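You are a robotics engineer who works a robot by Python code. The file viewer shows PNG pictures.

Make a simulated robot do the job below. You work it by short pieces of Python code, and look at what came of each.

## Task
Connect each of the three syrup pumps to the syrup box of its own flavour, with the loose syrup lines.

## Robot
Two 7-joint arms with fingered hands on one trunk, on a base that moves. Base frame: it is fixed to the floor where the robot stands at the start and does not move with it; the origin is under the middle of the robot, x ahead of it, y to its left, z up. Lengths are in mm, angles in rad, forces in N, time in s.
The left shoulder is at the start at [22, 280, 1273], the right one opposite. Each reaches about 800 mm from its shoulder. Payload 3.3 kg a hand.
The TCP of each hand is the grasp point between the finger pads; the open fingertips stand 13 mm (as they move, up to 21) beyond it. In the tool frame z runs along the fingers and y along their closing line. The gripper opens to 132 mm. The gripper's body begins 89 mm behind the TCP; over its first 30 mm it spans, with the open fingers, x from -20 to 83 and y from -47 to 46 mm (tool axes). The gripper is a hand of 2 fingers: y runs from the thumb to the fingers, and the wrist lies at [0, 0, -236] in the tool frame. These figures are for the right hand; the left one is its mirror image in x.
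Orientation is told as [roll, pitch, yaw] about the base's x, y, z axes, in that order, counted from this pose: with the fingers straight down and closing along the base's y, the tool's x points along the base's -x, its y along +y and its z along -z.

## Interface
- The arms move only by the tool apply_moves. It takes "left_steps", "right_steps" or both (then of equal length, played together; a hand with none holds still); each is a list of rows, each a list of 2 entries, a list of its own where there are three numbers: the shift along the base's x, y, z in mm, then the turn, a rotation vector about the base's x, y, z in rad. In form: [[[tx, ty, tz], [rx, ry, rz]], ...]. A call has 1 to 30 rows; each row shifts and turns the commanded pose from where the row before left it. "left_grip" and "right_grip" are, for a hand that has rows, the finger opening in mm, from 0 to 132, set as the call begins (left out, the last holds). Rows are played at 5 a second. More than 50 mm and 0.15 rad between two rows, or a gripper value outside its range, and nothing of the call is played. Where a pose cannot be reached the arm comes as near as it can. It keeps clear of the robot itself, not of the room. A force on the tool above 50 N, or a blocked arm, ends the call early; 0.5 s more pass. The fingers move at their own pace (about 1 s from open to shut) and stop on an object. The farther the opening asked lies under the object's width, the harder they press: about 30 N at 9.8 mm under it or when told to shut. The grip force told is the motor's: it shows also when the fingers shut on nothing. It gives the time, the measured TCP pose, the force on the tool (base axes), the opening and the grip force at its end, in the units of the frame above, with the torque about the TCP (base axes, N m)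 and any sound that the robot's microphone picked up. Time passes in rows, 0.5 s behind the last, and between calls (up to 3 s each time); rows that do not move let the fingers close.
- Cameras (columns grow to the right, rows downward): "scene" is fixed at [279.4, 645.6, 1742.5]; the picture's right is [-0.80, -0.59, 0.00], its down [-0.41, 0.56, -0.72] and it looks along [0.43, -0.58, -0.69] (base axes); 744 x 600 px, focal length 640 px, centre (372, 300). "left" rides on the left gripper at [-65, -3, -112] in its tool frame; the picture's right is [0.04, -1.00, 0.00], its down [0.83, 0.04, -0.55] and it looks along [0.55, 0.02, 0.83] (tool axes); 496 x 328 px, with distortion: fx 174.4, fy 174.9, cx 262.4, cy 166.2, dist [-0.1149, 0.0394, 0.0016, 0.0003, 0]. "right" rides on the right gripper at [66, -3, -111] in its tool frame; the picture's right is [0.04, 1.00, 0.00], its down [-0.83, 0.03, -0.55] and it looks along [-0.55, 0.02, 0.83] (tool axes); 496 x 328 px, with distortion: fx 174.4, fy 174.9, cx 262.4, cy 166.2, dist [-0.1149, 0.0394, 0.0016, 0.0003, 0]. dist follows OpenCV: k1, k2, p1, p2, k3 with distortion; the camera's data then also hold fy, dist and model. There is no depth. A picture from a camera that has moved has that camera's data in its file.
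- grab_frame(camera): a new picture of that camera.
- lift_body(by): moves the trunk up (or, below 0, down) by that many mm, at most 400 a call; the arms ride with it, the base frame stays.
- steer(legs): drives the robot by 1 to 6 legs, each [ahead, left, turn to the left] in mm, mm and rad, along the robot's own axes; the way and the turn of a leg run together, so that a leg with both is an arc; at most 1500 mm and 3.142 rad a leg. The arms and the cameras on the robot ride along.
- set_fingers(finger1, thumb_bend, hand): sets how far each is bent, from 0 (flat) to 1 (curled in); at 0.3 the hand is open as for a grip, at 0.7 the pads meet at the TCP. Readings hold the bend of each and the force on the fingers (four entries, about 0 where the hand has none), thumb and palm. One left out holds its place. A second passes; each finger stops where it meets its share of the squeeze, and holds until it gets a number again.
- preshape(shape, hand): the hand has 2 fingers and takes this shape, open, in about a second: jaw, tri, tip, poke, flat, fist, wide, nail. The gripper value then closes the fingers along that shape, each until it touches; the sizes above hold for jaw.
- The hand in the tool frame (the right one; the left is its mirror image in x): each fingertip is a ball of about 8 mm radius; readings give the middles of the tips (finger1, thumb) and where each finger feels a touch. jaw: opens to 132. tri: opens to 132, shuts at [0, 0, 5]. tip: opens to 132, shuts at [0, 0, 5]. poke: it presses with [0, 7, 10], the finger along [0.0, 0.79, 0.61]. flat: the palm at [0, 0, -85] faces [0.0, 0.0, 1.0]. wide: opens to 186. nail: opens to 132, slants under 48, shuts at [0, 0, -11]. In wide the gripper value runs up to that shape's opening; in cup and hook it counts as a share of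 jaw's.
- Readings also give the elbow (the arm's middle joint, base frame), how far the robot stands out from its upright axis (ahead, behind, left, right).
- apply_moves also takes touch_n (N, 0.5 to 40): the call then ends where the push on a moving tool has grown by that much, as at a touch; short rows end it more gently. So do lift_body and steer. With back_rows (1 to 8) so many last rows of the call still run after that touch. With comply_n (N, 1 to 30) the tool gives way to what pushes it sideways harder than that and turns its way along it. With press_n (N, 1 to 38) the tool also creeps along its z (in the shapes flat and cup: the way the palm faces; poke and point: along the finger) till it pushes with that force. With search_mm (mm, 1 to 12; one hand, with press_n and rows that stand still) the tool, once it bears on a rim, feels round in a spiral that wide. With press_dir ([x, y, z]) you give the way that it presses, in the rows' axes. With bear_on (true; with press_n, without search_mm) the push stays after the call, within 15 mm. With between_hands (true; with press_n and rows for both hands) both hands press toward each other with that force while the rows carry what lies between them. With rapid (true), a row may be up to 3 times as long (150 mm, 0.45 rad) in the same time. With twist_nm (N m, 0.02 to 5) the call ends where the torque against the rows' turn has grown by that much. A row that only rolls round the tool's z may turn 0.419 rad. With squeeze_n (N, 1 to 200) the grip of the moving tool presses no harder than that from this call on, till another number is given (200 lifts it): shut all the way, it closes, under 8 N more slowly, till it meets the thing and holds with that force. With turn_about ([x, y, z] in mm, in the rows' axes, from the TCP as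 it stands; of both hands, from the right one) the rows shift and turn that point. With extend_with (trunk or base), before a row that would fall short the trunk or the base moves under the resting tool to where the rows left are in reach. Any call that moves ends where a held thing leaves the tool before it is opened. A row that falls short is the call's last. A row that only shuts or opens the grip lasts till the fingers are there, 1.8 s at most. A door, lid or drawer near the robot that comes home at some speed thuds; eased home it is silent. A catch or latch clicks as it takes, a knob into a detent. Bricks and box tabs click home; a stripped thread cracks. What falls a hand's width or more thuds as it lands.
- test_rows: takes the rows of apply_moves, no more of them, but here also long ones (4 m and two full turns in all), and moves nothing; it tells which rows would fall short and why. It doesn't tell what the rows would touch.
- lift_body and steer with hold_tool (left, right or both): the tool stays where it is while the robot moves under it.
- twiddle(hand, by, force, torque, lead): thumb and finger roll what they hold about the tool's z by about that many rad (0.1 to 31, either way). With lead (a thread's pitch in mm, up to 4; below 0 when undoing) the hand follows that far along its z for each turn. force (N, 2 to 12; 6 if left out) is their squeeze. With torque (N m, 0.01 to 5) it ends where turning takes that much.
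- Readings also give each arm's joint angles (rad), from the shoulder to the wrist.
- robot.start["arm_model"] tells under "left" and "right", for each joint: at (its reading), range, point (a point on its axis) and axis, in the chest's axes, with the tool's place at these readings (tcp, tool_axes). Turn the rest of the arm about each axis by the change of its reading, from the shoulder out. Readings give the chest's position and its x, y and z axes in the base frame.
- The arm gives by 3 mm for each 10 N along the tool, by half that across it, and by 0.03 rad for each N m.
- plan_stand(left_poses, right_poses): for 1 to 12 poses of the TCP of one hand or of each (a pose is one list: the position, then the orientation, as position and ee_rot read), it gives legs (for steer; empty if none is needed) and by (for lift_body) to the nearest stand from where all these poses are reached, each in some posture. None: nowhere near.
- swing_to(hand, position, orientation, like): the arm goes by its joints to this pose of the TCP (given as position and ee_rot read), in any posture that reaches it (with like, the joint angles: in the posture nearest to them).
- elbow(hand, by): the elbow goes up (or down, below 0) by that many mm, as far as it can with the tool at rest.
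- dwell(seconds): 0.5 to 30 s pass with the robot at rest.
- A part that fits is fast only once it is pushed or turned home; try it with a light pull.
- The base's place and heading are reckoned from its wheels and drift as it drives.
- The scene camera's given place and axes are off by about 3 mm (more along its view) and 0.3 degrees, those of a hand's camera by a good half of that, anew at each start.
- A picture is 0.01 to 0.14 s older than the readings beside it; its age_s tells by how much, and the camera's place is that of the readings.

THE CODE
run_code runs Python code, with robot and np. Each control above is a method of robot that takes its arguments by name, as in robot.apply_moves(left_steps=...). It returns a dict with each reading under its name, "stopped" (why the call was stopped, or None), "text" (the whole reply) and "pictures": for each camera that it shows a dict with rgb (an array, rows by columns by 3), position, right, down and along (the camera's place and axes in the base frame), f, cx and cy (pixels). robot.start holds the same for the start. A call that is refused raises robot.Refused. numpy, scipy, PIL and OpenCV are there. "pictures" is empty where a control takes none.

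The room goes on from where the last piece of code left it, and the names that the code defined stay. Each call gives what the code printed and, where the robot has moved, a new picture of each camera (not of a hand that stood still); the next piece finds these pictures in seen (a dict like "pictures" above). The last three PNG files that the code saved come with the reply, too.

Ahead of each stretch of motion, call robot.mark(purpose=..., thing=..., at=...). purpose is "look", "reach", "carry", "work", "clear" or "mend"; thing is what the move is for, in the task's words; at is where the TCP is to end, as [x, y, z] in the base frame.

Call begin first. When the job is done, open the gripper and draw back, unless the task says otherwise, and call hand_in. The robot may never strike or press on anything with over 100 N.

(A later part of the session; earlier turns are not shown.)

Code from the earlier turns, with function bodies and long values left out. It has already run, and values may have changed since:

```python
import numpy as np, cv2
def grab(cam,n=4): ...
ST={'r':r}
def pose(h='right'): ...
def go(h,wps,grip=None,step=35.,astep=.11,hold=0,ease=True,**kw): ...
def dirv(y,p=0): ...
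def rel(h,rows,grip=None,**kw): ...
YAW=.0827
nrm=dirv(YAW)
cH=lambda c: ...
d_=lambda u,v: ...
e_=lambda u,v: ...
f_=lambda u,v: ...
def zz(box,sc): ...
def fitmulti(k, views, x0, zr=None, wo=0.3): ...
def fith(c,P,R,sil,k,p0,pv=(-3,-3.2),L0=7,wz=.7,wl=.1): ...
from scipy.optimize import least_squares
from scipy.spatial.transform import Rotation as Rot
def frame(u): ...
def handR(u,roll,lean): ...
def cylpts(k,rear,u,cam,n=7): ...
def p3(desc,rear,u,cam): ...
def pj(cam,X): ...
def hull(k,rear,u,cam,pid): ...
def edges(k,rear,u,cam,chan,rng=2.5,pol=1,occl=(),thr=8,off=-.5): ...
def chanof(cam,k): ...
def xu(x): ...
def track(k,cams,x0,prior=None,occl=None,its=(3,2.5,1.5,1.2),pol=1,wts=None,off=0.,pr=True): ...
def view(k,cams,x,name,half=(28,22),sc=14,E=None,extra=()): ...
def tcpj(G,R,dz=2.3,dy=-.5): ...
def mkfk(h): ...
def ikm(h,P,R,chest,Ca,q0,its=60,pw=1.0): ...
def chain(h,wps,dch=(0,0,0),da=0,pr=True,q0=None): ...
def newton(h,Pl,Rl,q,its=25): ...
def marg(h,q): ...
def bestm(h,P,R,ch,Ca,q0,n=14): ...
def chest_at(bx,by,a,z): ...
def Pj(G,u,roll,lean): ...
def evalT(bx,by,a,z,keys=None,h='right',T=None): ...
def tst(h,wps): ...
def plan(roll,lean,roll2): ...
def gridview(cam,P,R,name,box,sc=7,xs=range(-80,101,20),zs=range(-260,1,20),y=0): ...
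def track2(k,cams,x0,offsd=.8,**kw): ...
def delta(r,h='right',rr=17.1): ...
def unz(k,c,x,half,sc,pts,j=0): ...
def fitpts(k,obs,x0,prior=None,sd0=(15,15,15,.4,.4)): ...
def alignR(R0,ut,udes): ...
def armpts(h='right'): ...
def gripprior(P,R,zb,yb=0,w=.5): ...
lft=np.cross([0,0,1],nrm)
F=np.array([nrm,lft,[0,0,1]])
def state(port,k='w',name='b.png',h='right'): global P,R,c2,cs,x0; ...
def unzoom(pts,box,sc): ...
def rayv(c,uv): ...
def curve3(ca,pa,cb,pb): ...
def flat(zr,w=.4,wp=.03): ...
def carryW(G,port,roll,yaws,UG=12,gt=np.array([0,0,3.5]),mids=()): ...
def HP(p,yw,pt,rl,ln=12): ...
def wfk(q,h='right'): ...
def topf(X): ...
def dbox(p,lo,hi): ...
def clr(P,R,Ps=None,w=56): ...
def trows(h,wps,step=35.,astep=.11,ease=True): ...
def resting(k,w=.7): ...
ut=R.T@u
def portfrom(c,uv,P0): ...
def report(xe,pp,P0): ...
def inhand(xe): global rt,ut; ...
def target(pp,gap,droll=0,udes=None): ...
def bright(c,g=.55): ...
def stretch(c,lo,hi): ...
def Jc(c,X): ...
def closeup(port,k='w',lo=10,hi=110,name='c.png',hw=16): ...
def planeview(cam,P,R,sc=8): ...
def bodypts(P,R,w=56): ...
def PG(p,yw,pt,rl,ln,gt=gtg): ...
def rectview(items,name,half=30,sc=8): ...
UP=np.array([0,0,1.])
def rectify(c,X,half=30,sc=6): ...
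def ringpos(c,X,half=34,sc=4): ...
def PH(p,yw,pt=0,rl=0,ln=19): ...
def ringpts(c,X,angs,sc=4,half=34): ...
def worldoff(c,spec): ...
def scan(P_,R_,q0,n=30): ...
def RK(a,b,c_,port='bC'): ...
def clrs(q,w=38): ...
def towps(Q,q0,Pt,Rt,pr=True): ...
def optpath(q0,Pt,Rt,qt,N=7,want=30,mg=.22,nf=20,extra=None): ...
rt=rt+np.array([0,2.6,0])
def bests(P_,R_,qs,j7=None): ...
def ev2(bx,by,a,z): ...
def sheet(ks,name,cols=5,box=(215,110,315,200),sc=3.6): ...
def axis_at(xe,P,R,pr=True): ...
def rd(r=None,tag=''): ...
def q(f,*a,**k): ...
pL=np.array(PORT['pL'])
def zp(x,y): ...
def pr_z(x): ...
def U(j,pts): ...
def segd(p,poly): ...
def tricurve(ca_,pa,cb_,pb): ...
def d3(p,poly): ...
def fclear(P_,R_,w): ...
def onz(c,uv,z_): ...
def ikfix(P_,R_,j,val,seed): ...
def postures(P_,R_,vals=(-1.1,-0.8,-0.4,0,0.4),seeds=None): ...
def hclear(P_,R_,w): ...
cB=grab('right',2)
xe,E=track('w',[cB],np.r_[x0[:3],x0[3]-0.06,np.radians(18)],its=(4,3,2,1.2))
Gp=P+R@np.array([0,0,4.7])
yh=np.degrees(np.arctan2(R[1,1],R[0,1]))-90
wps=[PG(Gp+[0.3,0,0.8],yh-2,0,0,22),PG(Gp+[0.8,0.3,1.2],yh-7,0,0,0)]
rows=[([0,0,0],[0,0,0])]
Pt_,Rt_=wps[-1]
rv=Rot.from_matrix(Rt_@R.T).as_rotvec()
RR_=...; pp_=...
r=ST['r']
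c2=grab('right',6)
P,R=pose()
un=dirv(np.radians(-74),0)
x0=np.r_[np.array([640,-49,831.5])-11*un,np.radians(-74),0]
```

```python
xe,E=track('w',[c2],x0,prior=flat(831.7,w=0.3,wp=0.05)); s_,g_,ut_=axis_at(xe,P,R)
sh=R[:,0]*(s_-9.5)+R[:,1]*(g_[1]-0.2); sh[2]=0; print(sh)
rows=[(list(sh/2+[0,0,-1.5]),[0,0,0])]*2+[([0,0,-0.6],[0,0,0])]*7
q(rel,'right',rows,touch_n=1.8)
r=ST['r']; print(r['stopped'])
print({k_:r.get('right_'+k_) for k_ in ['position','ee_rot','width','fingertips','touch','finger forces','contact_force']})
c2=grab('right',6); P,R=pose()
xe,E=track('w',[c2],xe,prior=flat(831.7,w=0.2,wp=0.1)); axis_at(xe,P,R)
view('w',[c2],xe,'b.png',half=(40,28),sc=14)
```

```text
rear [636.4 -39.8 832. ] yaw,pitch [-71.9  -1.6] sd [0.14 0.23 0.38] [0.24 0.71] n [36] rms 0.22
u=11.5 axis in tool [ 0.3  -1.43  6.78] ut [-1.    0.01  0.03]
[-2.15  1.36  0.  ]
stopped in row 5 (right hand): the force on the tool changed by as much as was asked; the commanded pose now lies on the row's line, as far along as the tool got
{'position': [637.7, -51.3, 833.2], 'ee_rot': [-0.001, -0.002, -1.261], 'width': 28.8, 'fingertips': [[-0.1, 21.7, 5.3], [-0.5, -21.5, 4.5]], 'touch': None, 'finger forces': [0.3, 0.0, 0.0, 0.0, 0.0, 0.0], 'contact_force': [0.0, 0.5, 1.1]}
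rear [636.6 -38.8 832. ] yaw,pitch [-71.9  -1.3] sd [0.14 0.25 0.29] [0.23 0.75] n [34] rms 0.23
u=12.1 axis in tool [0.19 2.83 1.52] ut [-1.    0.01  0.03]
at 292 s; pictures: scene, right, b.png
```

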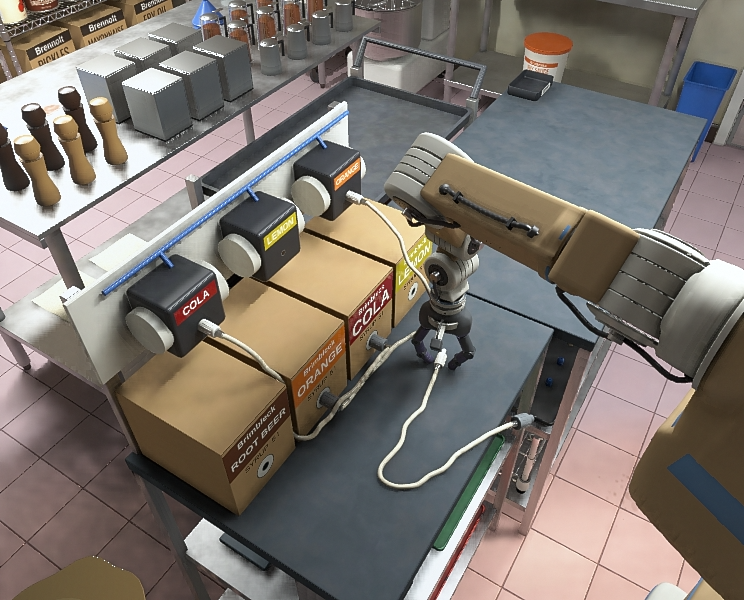

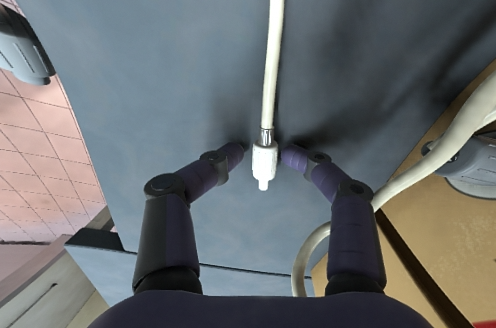

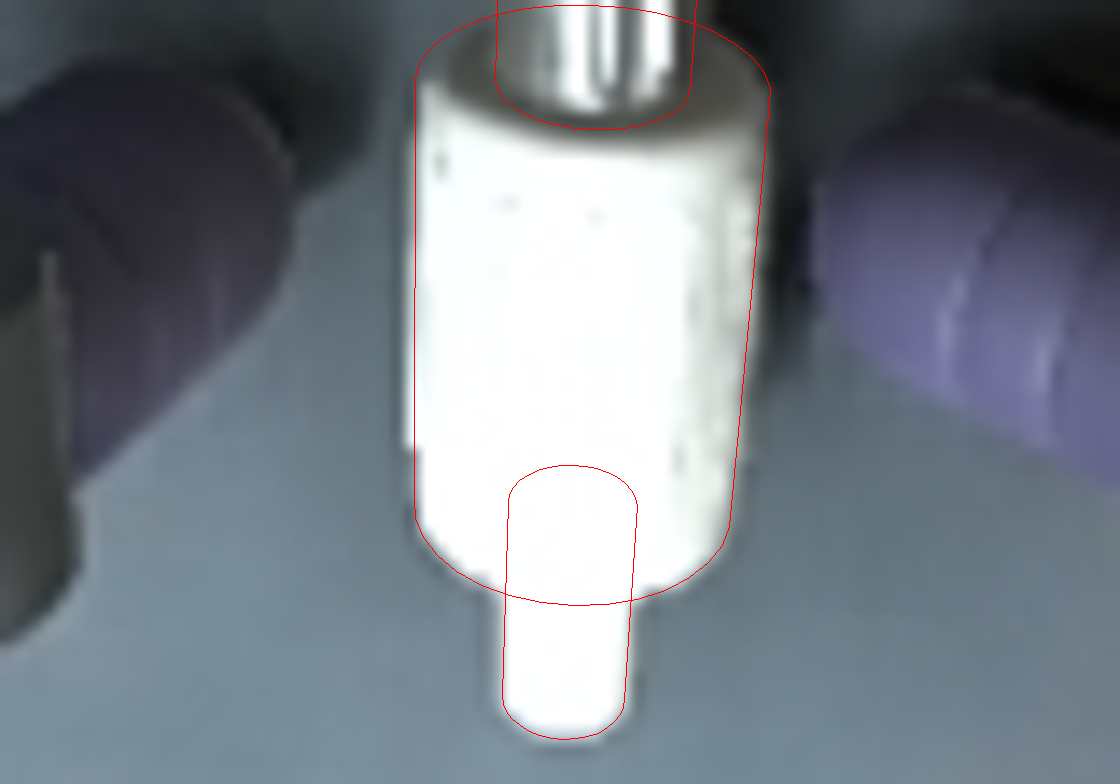

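```python
sh=R[:,0]*1.3+R[:,1]*2.2; sh[2]=0.0
q(rel,'right',[(list(sh),[0,0,0])])
r=ST['r']; print({k_:r.get('right_'+k_) for k_ in ['position','width','fingertips','touch','finger forces','contact_force']})
c2=grab('right',3); P,R=pose()
xe,E=track('w',[c2],xe,prior=flat(831.9,w=0.2,wp=0.1)); s_,g_,ut_=axis_at(xe,P,R)
view('w',[c2],xe,'b.png',half=(40,28),sc=14)
if abs(g_[1]-0.2)<1.6 and g_[2]<2.6:
    q(rel,'right',[([0,0,0],[0,0,0])],grip=0,squeeze_n=26)
    rd(tag='closed')
    ST['r']=robot.dwell(seconds=0.5); rd(tag='hold')
    cC=grab('right',2); P,R=pose()
    xe,E=track('w',[cC],xe,prior=flat(831.9,w=0.2,wp=0.1)); axis_at(xe,P,R)
    sheet(['cNow','cC'],'a.png',cols=2,box=(240,136,288,176),sc=18)
```

```text
{'position': [639.6, -48.5, 833.7], 'width': 28.9, 'fingertips': [[-0.1, 21.7, 5.3], [-0.5, -21.5, 4.5]], 'touch': [[2.2, 20.7, 13.8], [2.0, -24.7, 13.5]], 'finger forces': [0.4, 0.0, 0.0, 0.1, 0.5, 0.0], 'contact_force': [-0.5, 0.6, 0.7]}
rear [637.1 -39.2 832.4] yaw,pitch [-72.5  -2.7] sd [0.14 0.3  0.37] [0.24 0.83] n [34] rms 0.18
u=9.5 axis in tool [0.09 0.42 1.78] ut [-1.   -0.01  0.05]
closed t=292.9 P=[639.8, -48.4, 833.8] w=17.7 gf=0.1 ff=[0.9, 2.2] F=[0.1, 0.0, 1.7] tips=[[0.3, 16.8, 4.9], [-0.4, -16.3, 3.9]] touch=[[-0.4, 12.0, 9.7], [1.1, -15.3, 12.0]] delta (array([ 9.7, 13.5]), array([-1.4,  2.5]))
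hold t=293.5 P=[640.1, -48.3, 833.6] w=14.3 gf=25.8 ff=[22.5, 22.6] F=[-0.7, 0.0, 0.6] tips=[[0.0, 14.4, 5.5], [0.0, -14.5, 3.5]] touch=[[0.3, 9.7, 5.4], [1.0, -8.0, 5.1]] delta (array([-0.3,  3.3]), array([0.9, 2. ]))
rear [636.7 -39.2 832.4] yaw,pitch [-71.5  -2.7] sd [0.17 0.25 0.3 ] [0.25 0.72] n [30] rms 0.28
u=9.6 axis in tool [ 0.09 -0.36  1.6 ] ut [-1.    0.01  0.05]
at 294 s; pictures: scene, right, b.png, a.png
```

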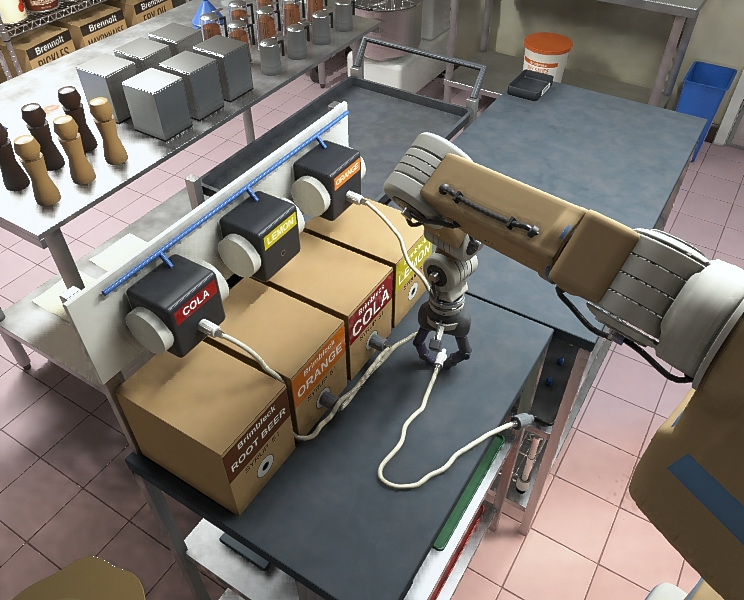

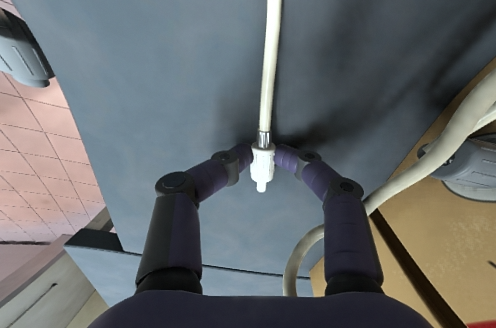

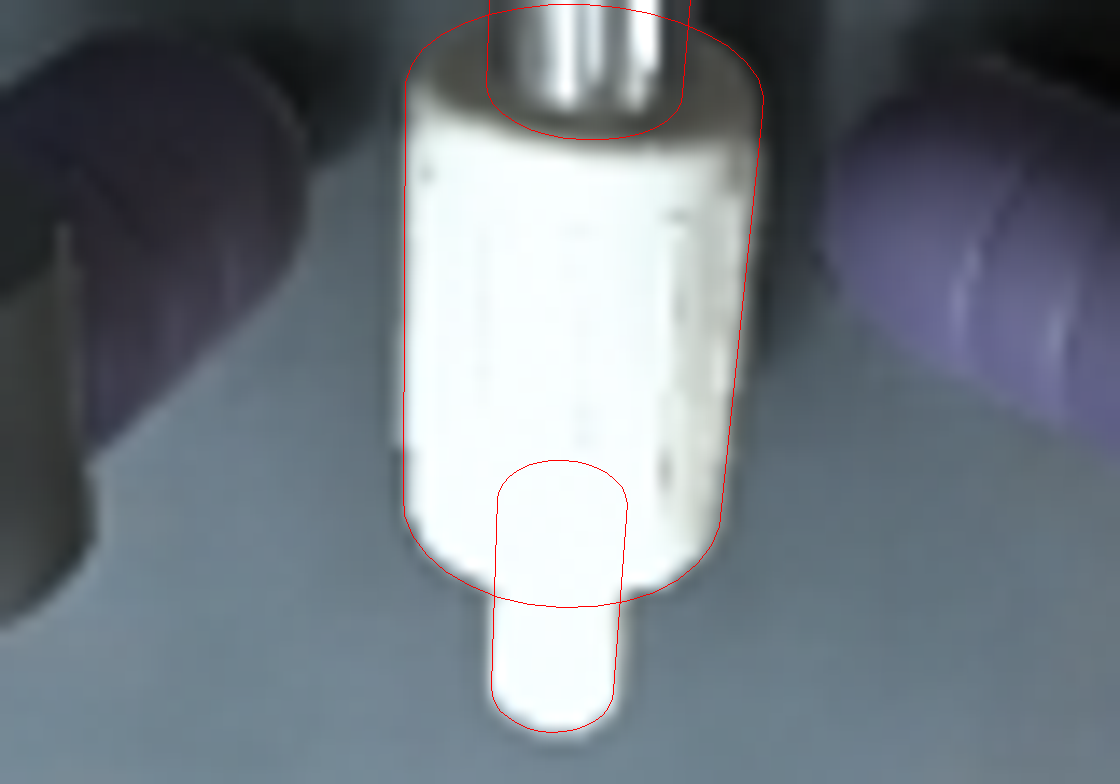

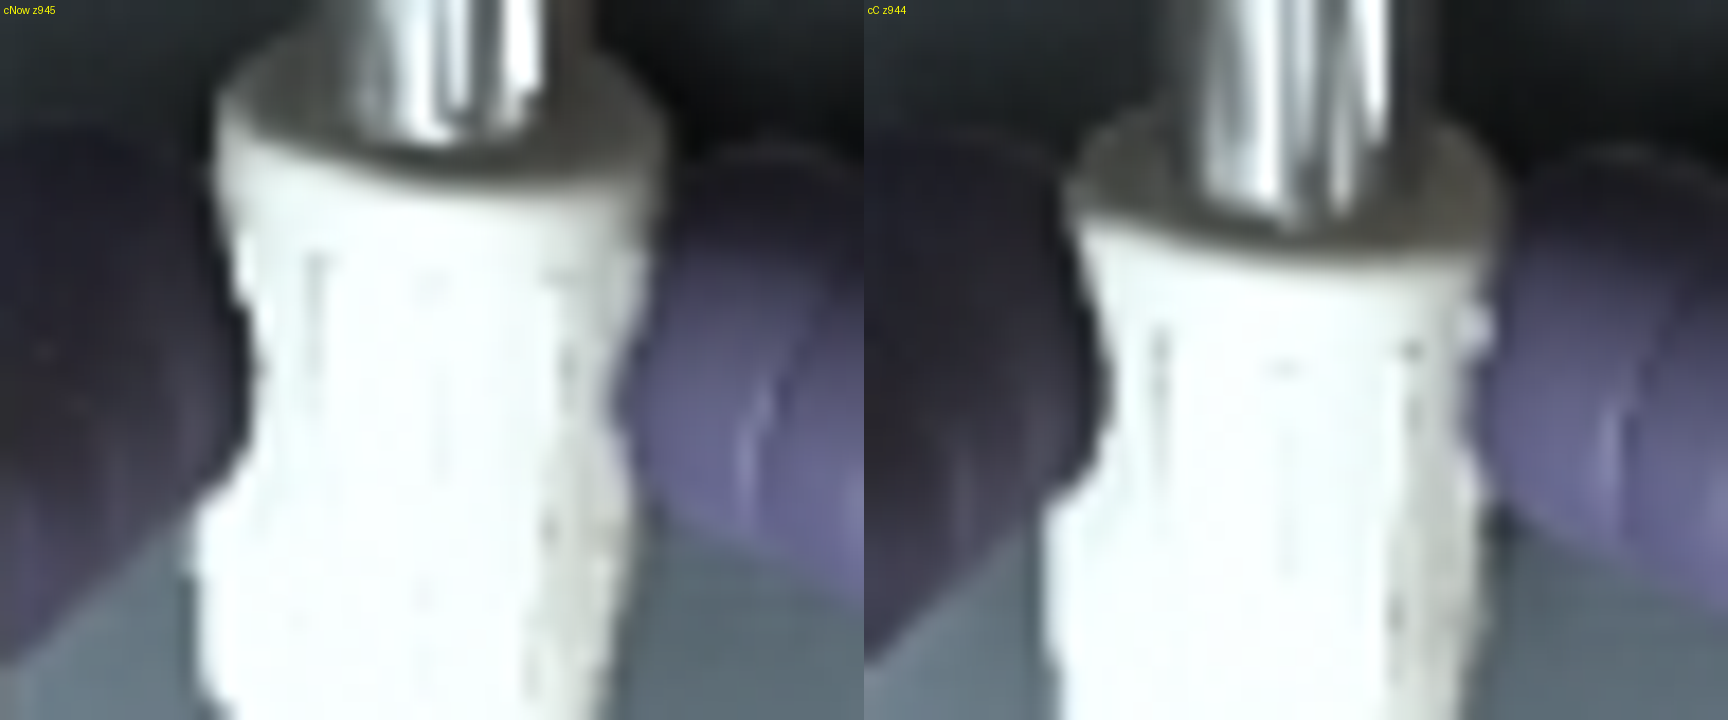

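```python
ST['r']=robot.dwell(seconds=0.5); rd(tag='hold')
cD=grab('right',8); P,R=pose()
def waist(c,y0=150,y1=166):
    g=np.array(c['rgb'],float)[...,1]
    out=[]
    for y in range(y0,y1):
        row=g[y,244:284]; 
        xs=np.arange(244,284); up_=np.linspace(244,283,391); rr_=np.interp(up_,xs,row)
        ic=np.argmin(abs(up_-263)); 
        lo=np.r_[row[:6].mean(),row[-6:].mean()]
        l=ic
        thrL=(row[:5].mean()+row[13:17].mean())/2; thrR=(row[-5:].mean()+row[24:27].mean())/2
        while l>0 and rr_[l]>thrL: l-=1
        r_=ic
        while r_<390 and rr_[r_]>thrR: r_+=1
        out.append(up_[r_]-up_[l])
    return np.round(out,1)
for k_ in ['c4','cg','c5','cNow','cB','cC','cD']: print(k_,waist(globals()[k_]))
```

```text
hold t=294.0 P=[640.0, -48.2, 833.6] w=14.3 gf=25.6 ff=[23.2, 23.0] F=[-0.1, 0.6, 0.3] tips=[[0.0, 14.4, 5.5], [-0.2, -13.1, 4.2]] touch=[[-0.1, 10.0, 5.0], [-0.1, -7.8, 4.5]] delta (array([-1.6,  0.8]), array([-0.3,  0.3]))
c4 [19.6 19.3 21.6 17.8 20.2 19.3 16.5 16.3 16.1 16.5 17.6 22.  23.9 25.8 27.7 29.3]
cg [22.9 22.1 21.2 20.7 20.7 20.2 20.1 19.6 19.1 19.  18.9 19.  19.8 20.8 21.5 22.3]
c5 [21.6 21.  20.6 20.5 20.1 20.  19.4 19.2 19.2 19.2 19.4 19.6 19.9 20.6 20.9 20.9]
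cNow [22.8 22.5 22.1 21.  20.4 20.  19.4 19.4 19.2 19.5 20.1 20.9 21.8 23.1 23.9 24. ]
cB [22.8 22.5 22.8 22.2 21.4 20.  19.6 19.3 18.6 18.7 19.5 20.  21.4 22.6 23.  23.4]
cC [22.7 21.6 20.9 21.4 21.4 20.4 19.2 19.1 19.1 19.2 19.8 20.7 21.7 22.9 23.7 23.8]
cD [22.6 21.5 21.  20.9 20.9 19.8 19.2 19.1 19.  19.  19.3 20.2 21.4 22.6 23.7 24.1]
at 294 s; pictures: scene
```

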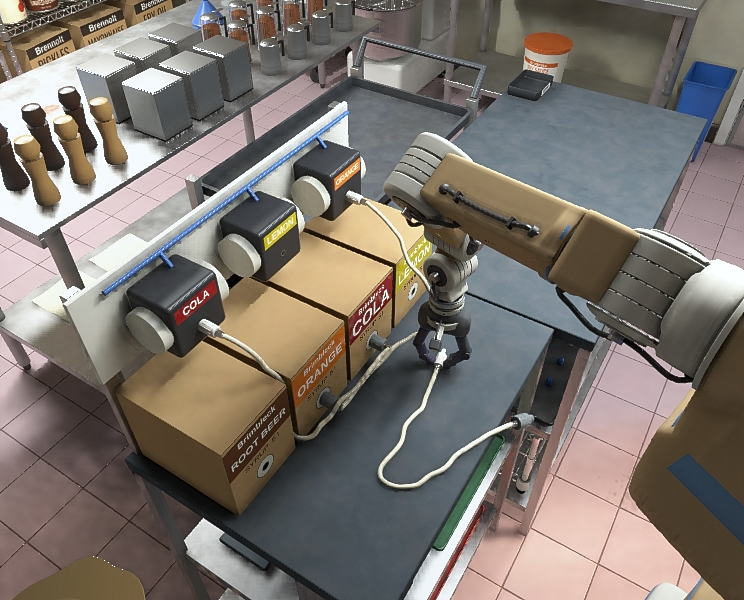

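```python
P,R=pose(); Gp=P+R@np.array([0,0,4.7])
yh=np.degrees(np.arctan2(R[1,1],R[0,1]))-90
Rt_=PG(Gp,yh+1.0,0,0,22)[1]
rv=Rot.from_matrix(Rt_@R.T).as_rotvec()
rows=[([0,0,-1.0],[0,0,0])]; pp_,RR_=P,R
for t in (0.2,0.45,0.75,1.0):
    R_=Rot.from_rotvec(rv*t).as_matrix()@R; P_=Gp-R_@np.array([0,0,4.7])
    rows.append((list(P_-pp_),list(Rot.from_matrix(R_@RR_.T).as_rotvec()))); pp_,RR_=P_,R_
robot.mark(purpose='carry',thing='white plug of the lemon syrup line',at=[float(v) for v in pp_])
q(rel,'right',rows,press_n=8,press_dir=[0,0,-1])
print(ST['r']['stopped']); rd(tag='leaned')
cE=grab('right',4); P,R=pose()
print(waist(cE))
Gn=P+R@np.array([0.1,-0.3,2.0]); un=dirv(np.radians(yh+1),np.radians(5))
x0=np.r_[Gn-9.6*un,np.radians(yh+1),np.radians(5)]
xe,E=track('w',[cE],x0,its=(4,3,2,1.2)); axis_at(xe,P,R)
view('w',[cE],xe,'b.png',half=(40,28),sc=14)
sheet(['cD','cE'],'a.png',cols=2,box=(240,136,288,176),sc=18)
```

```text
None
leaned t=295.5 P=[638.9, -45.0, 834.1] w=15.0 gf=25.9 ff=[28.7, 28.0] F=[-0.8, 1.0, 7.6] tips=[[0.4, 13.9, 3.8], [-0.3, -13.3, 2.9]] touch=[[0.1, 10.5, 4.9], [0.4, -8.0, 4.4]] delta (array([4.2, 3.7]), array([-1.2,  1.7]))
[24.2 24.  12.7 22.3 21.1 21.2 21.1 20.7 20.4 19.5 20.  20.9 21.5 22.8 23.6 24.1]
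rear [638.3 -42.2 829.1] yaw,pitch [-71.8  16.9] sd [0.41 0.87 0.96] [0.32 1.1 ] n [32] rms 0.3
u=4.4 axis in tool [0.17 0.25 4.  ] ut [-1.   -0.01  0.09]
at 296 s; pictures: scene, right, b.png, a.png
```

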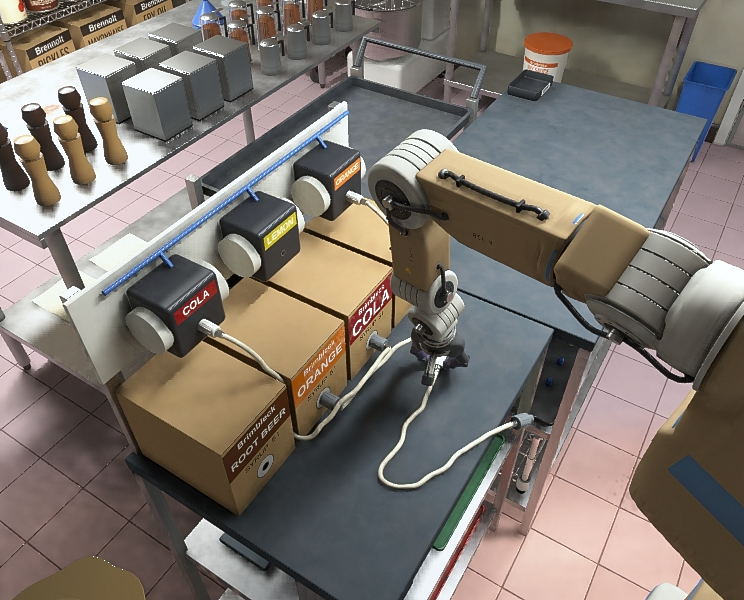

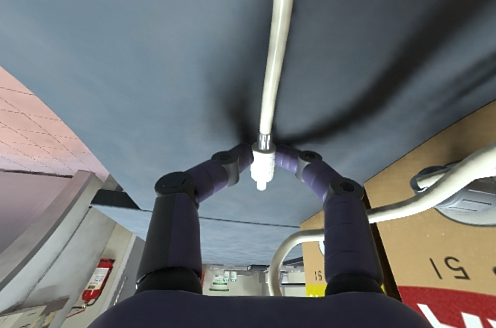

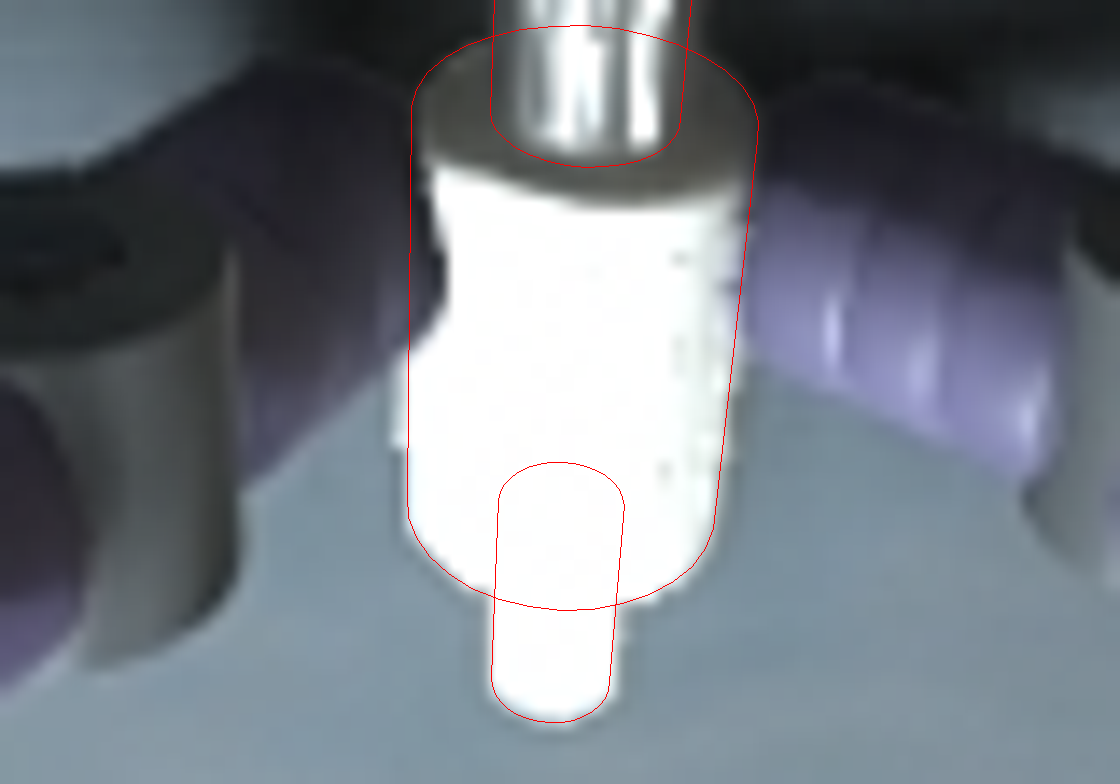

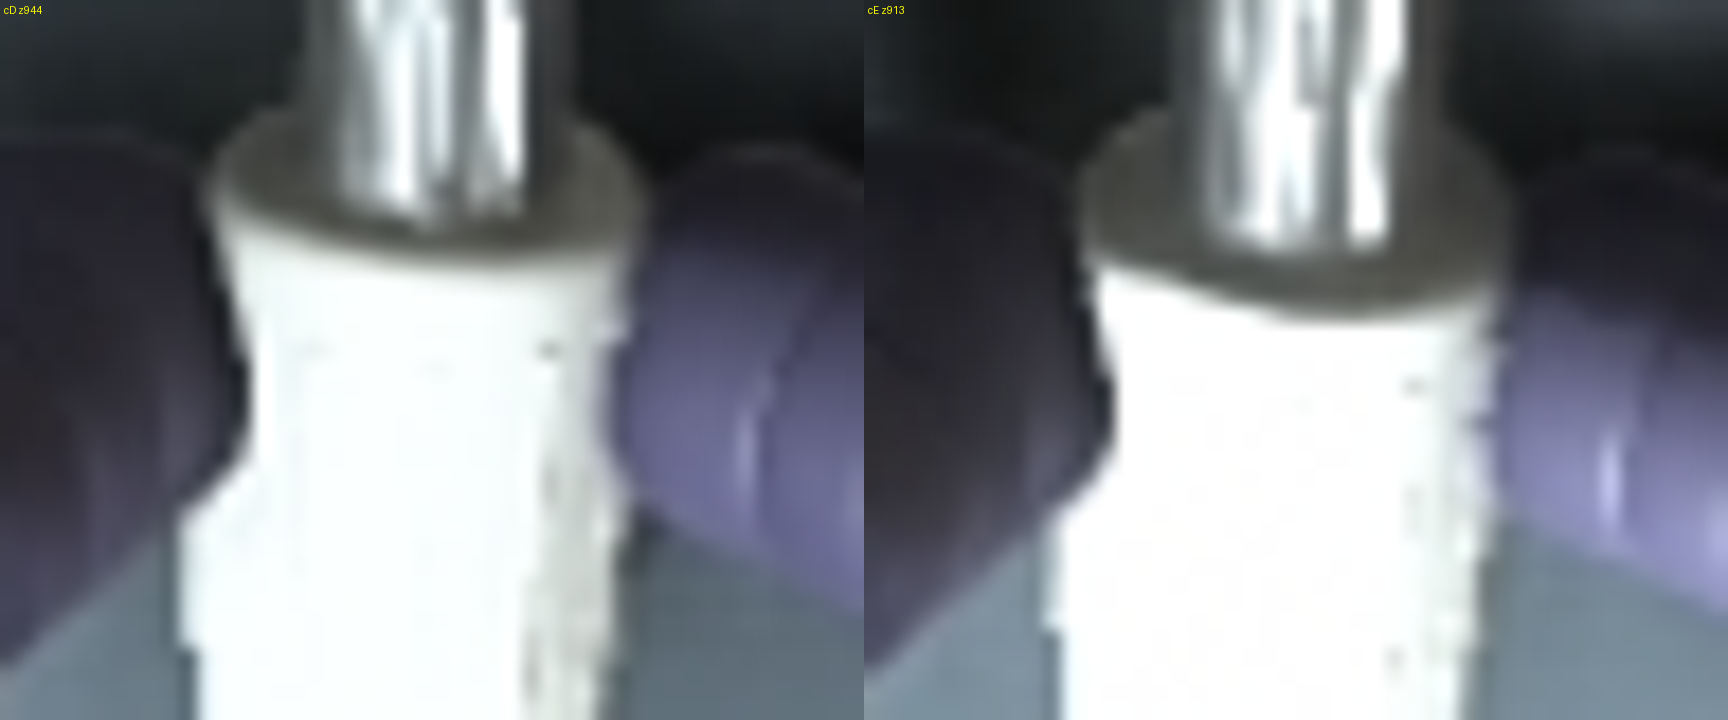

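```python
LN=7
P,R=pose(); Gp=P+R@np.array([0,0,4.7]); print(Gp)
W1=PG(np.array([632,-32,853.]),-68,20,0,LN)
WP=[PG(np.array([635,20,920.]),-50,28,12,LN),PG(np.array([680,70,1010.]),-25,28,30,LN),PG(np.array([765,88,1070.]),-4,12,45,LN),PG(pL-47*nrm,np.degrees(YAW),0,48,LN)]
print(trows('right',[W1]+WP,step=30,astep=0.1)[:300])
print([np.round(clr(P_,R_,None,14)) for P_,R_ in [W1]+WP],[round(hclear(P_,R_,14)) for P_,R_ in [W1]+WP])
robot.mark(purpose='carry',thing='white plug of the lemon syrup line',at=[float(v) for v in WP[-1][0]])
q(go,'right',[W1],step=12)
rd(tag='lifted')
cF=grab('right',4); P,R=pose()
print(waist(cF))
sheet(['cD','cE','cF','c5'],'a.png',cols=2,box=(240,136,288,176),sc=18)
```

```text
[639.47 -46.66 829.74]
every row is in reach
[array([23,  0]), array([74,  4]), array([49,  2]), array([62,  0]), array([25,  9])] [22, 52, 117, 170, 193]
lifted t=296.7 P=[633.3, -30.9, 854.0] w=14.9 gf=26.5 ff=[25.6, 25.6] F=[0.0, -0.3, -0.7] tips=[[0.4, 13.9, 3.8], [-0.3, -13.3, 2.9]] touch=[[0.6, 10.5, 4.9], [0.4, -8.0, 4.6]] delta (array([4.2, 4.2]), array([0.8, 1.7]))
[23.3 22.5 21.2 20.5 19.7 19.4 19.5 19.1 18.9 18.9 18.9 19.1 19.9 20.7 23.3 24.2]
at 297 s; pictures: scene, right, a.png
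```

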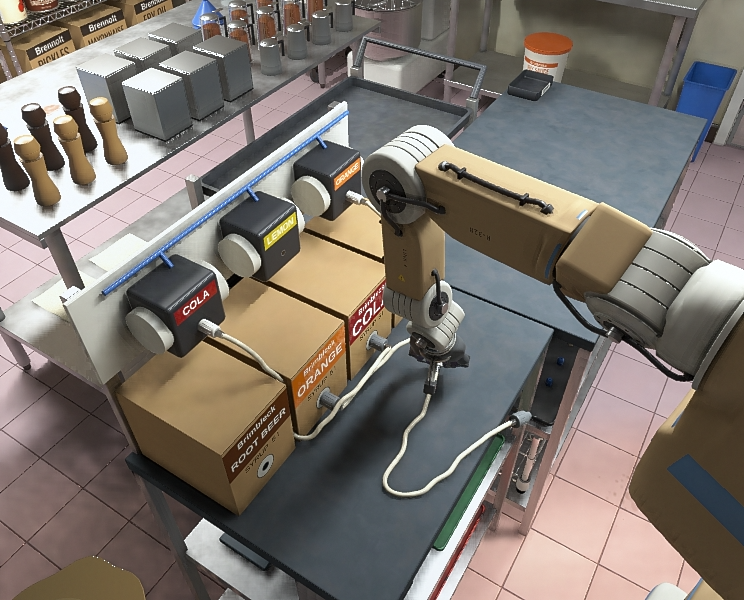

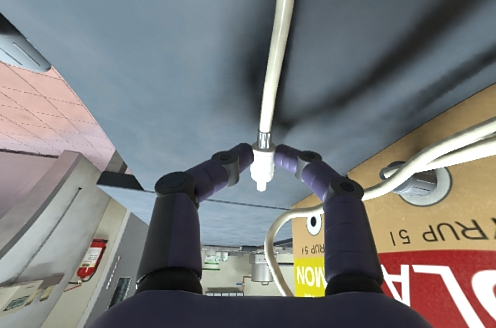

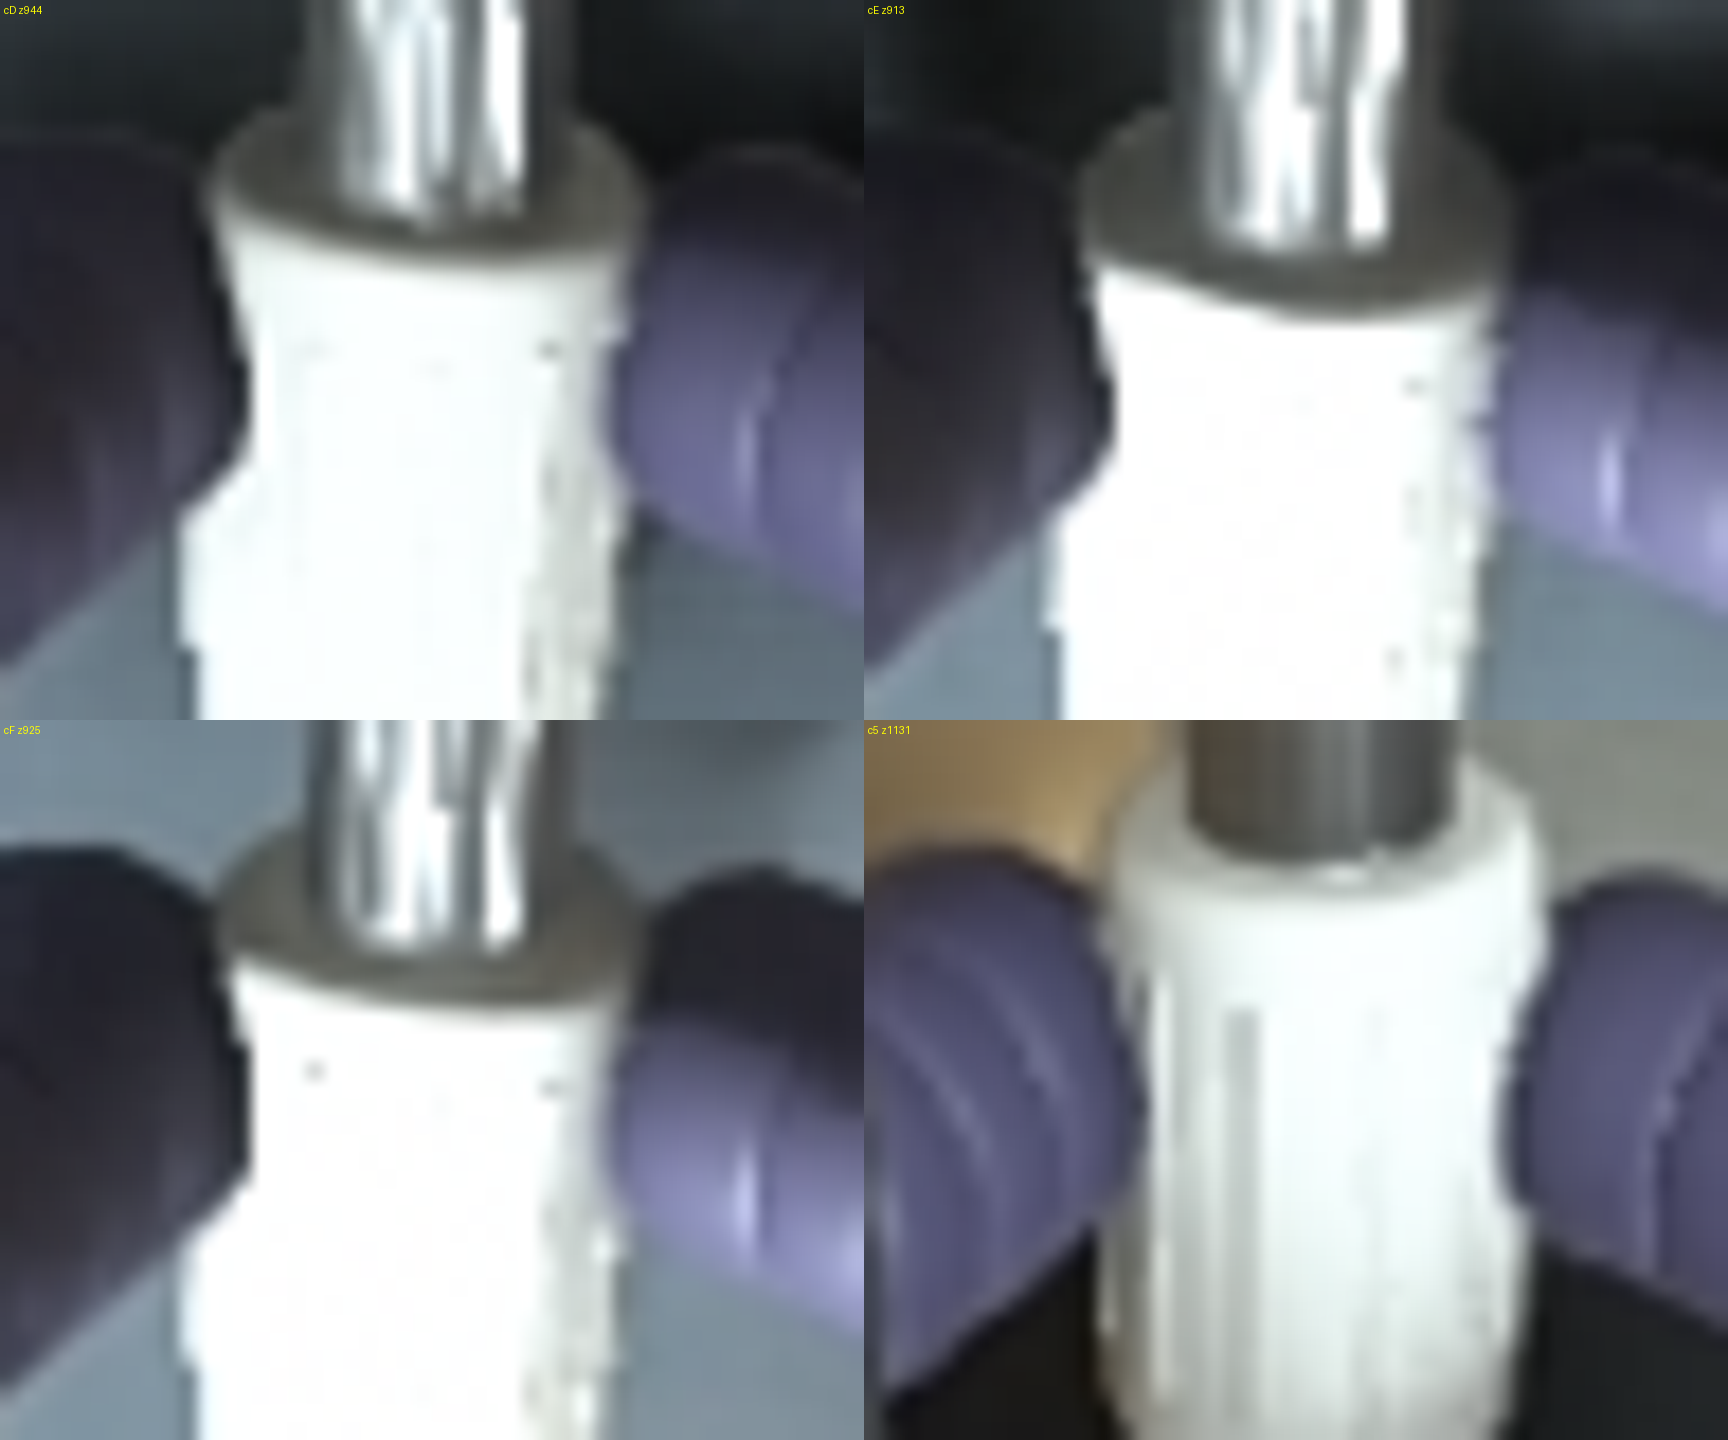

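```python
xe,E=track('w',[cF],np.r_[P+R@np.array([0.1,0,2.5])-8.5*dirv(np.radians(-68),np.radians(21)),np.radians(-68),np.radians(21)],prior=gripprior(P,R,2.5,0,0.3),its=(4,3,2,1.2)); axis_at(xe,P,R)
inhand(xe); ut0,rt0=ut.copy(),rt.copy()
q(go,'right',WP,step=30,astep=0.1)
print(ST['r']['stopped']); rd(tag='at pump')
cG=grab('right',2); P,R=pose()
print(waist(cG))
uu=R@ut0; x0=np.r_[P+R@rt0,np.arctan2(uu[1],uu[0]),np.arcsin(uu[2])]
view('w',[cG],x0,'b.png',half=(40,36),sc=13)
```

```text
rear [630.4 -25.3 848.4] yaw,pitch [-68.3  24.7] sd [0.27 0.48 0.39] [0.39 1.11] n [27] rms 0.31
u=8.0 axis in tool [ 0.17 -0.57  2.48] ut [-1.   -0.    0.03]
None
at pump t=300.9 P=[819.0, 94.3, 1082.0] w=15.0 gf=26.0 ff=[24.4, 24.0] F=[-0.8, -0.2, -0.7] tips=[[0.4, 13.9, 3.8], [-0.3, -13.3, 2.9]] touch=[[-0.4, 8.7, 4.8], [-0.3, -8.6, 4.2]] delta (array([2.6, 3.7]), array([-2.1,  0. ]))
[16.2 14.4 13.6 13.1 11.  10.6 10.   9.9  9.9 10.   9.9 10.1 10.  10.6 12.8 13.8]
at 301 s; pictures: scene, right, b.png
```

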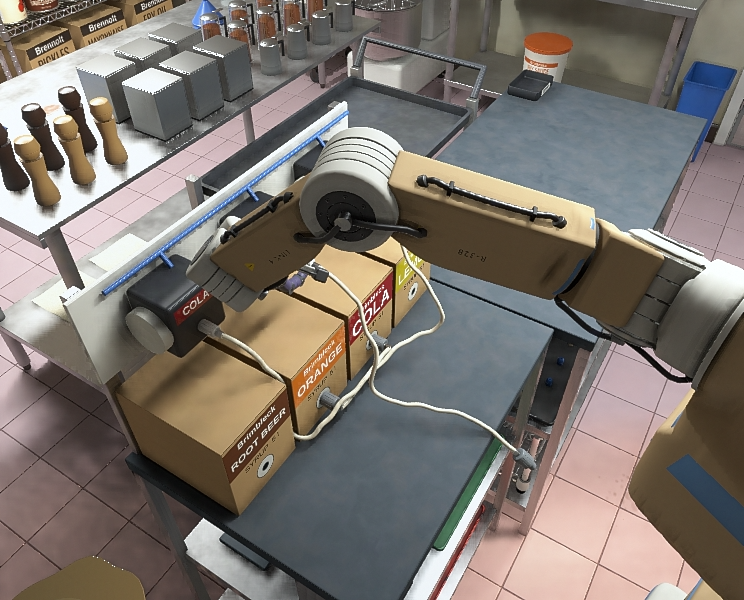

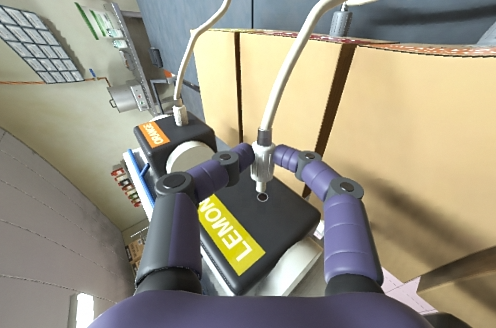

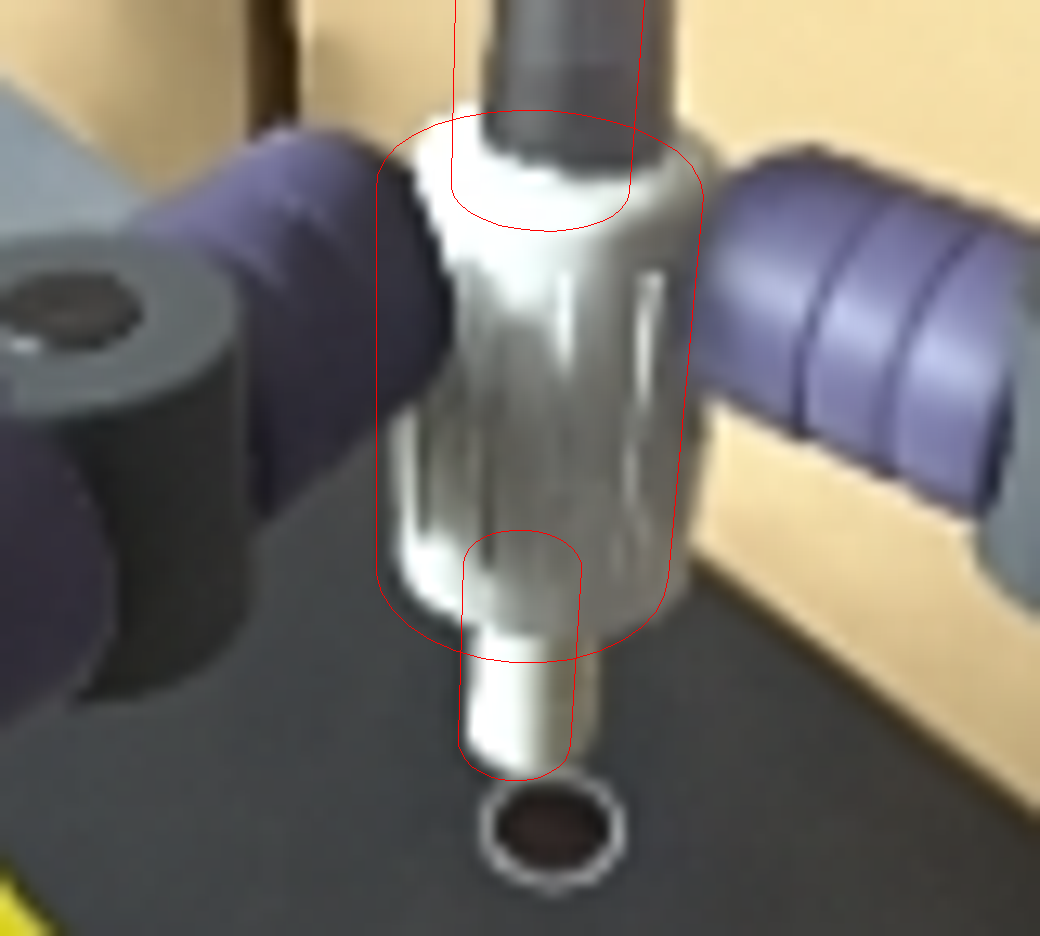

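```python
c2=grab('right',8); P,R=pose()
print(np.round(R.T@(np.array(c2['position'])-P),2), np.round(R.T@(np.array(cF['position'])-P),0))
uu=R@ut0; x0=np.r_[P+R@rt0+1.2*R[:,1],np.arctan2(uu[1],uu[0]),np.arcsin(uu[2])]
xv=x0.copy(); half=(36,36); sc=14
view('w',[c2],xv,'b.png',half=half,sc=sc)
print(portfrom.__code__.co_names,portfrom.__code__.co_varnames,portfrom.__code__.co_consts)
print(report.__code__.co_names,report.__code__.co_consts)
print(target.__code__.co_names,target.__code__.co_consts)
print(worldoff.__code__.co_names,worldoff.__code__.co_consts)
```

```text
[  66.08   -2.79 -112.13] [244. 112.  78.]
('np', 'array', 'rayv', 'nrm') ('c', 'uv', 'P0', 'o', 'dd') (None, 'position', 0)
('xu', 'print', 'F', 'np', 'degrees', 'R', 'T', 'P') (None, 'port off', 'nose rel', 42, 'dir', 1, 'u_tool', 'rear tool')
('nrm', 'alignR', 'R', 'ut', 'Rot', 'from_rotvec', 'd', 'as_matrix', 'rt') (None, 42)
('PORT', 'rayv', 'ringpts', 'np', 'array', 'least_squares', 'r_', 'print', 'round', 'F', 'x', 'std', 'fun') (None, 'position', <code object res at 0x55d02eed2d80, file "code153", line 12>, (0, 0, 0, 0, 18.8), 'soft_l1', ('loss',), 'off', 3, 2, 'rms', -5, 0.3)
at 302 s; pictures: b.png
```

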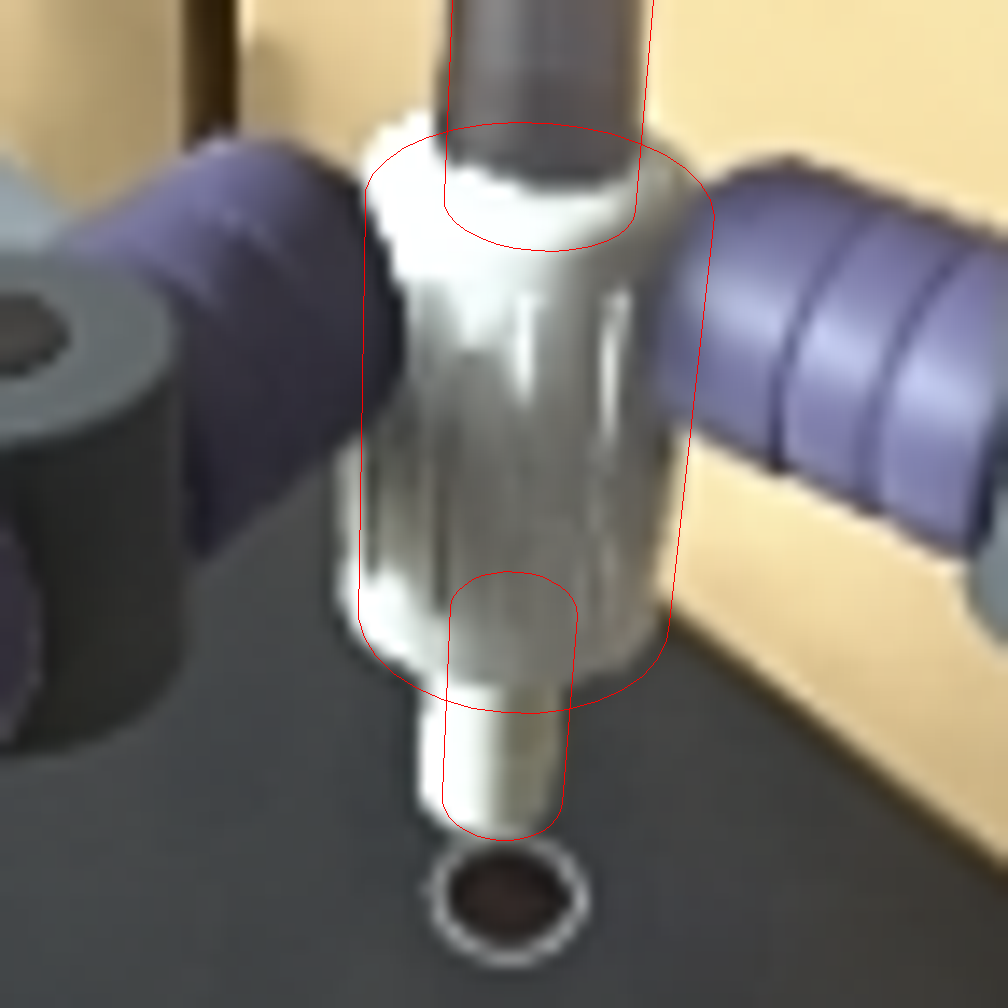

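```python
ob=[(c2,0,unz('w',c2,xv,half,sc,[(362,180),(336,470),(338,540),(340,595),(365,645),(405,675),(680,450),(668,540),(660,610),(630,660),(595,680),(385,130),(680,158)],0),1),
    (c2,1,unz('w',c2,xv,half,sc,[(421,710),(419,750),(418,790),(440,822),(490,840),(535,828),(561,790),(563,740),(565,705)],0),1)]
xa=fitpts('w',ob,x0,None,sd0=(60,60,60,0.6,0.6)); axis_at(xa,P,R)
xb=fitpts('w',ob,x0,gripprior(P,R,5.0,0.3,1.0),sd0=(60,60,60,0.6,0.6)); axis_at(xb,P,R)
xc,E=track('w',[c2],xb,prior=gripprior(P,R,5.0,0.3,0.7)); axis_at(xc,P,R)
ringp=unz('w',c2,xv,half,sc,[(436,897),(582,897),(509,960),(457,942),(561,942),(457,853),(561,853)],0)
ringp=np.array(ringp)
def ringres(v):
    C_=pL+v[0]*nrm+v[1]*lft+v[2]*UP
    out=[]
    for uv in ringp:
        dv=np.ravel(rayv(c2,uv)); o_=np.array(c2['position']); X_=o_+dv*((C_-o_)@nrm)/(dv@nrm); out.append(np.linalg.norm(X_-C_)-v[3])
    return np.r_[out,v[0]*0.5]
s=least_squares(ringres,[0,0,0,5]); print(np.round(s.x,2),np.round(s.fun,2))
pp=pL+s.x[0]*nrm+s.x[1]*lft+s.x[2]*UP
for x_ in (xa,xb,xc): report(x_,pp,pL)
view('w',[c2],xb,'b.png',half=half,sc=sc)
```

```text
rear [ 809.7   91.1 1079.5] yaw,pitch [10.2  6.7] sd [0.8 0.8 0.7 1.  0.9] res px [ 0.3 -0.7 -0.4 -0.1  0.1 -0.  -0.2 -0.1 -0.1  0.2  0.2  0.1  0.6 -0.5 -0.5 -0.4  0.2  0.  -0.2 -1.1 -0.9 -0.8]
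u=9.6 axis in tool [0.28 0.02 2.  ] ut [-1.   -0.02 -0.01]
rear [ 810.6   90.4 1078.8] yaw,pitch [10.9  7.2] sd [0.8 0.7 0.7 1.  0.9] res px [ 0.3 -0.8 -0.5 -0.2  0.  -0.1 -0.3 -0.2 -0.2  0.1  0.1 -0.1  0.4 -0.6 -0.6 -0.5  0.2  0.1 -0.1 -1.  -0.8 -0.8 -0.  -0. ]
u=9.0 axis in tool [0.3  0.01 3.05] ut [-1.   -0.02 -0.03]
rear [ 809.2   91.1 1078.7] yaw,pitch [11.   8.6] sd [0.9  0.87 0.82] [1.06 0.96] n [27] rms 0.36
u=10.2 axis in tool [0.35 0.42 2.12] ut [-1.   -0.04 -0.05]
[-0.01  1.57  0.29  5.16] [-0.2  -0.21  0.16  0.09 -0.08  0.03  0.21 -0.  ]
port off [-0.01  1.57  0.29] nose rel [-17.14   3.42   6.01] dir [5.4 6.7] u_tool [-1.   -0.02 -0.02] rear tool [9.88 0.22 2.15]
port off [-0.01  1.57  0.29] nose rel [-16.47   3.11   5.66] dir [6.1  7.18] u_tool [-1.   -0.02 -0.03] rear tool [9.26 0.19 3.32]
port off [-0.01  1.57  0.29] nose rel [-17.94   3.98   6.57] dir [6.19 8.52] u_tool [-1.   -0.04 -0.05] rear tool [10.51  0.79  2.6 ]
at 302 s; pictures: b.png
```

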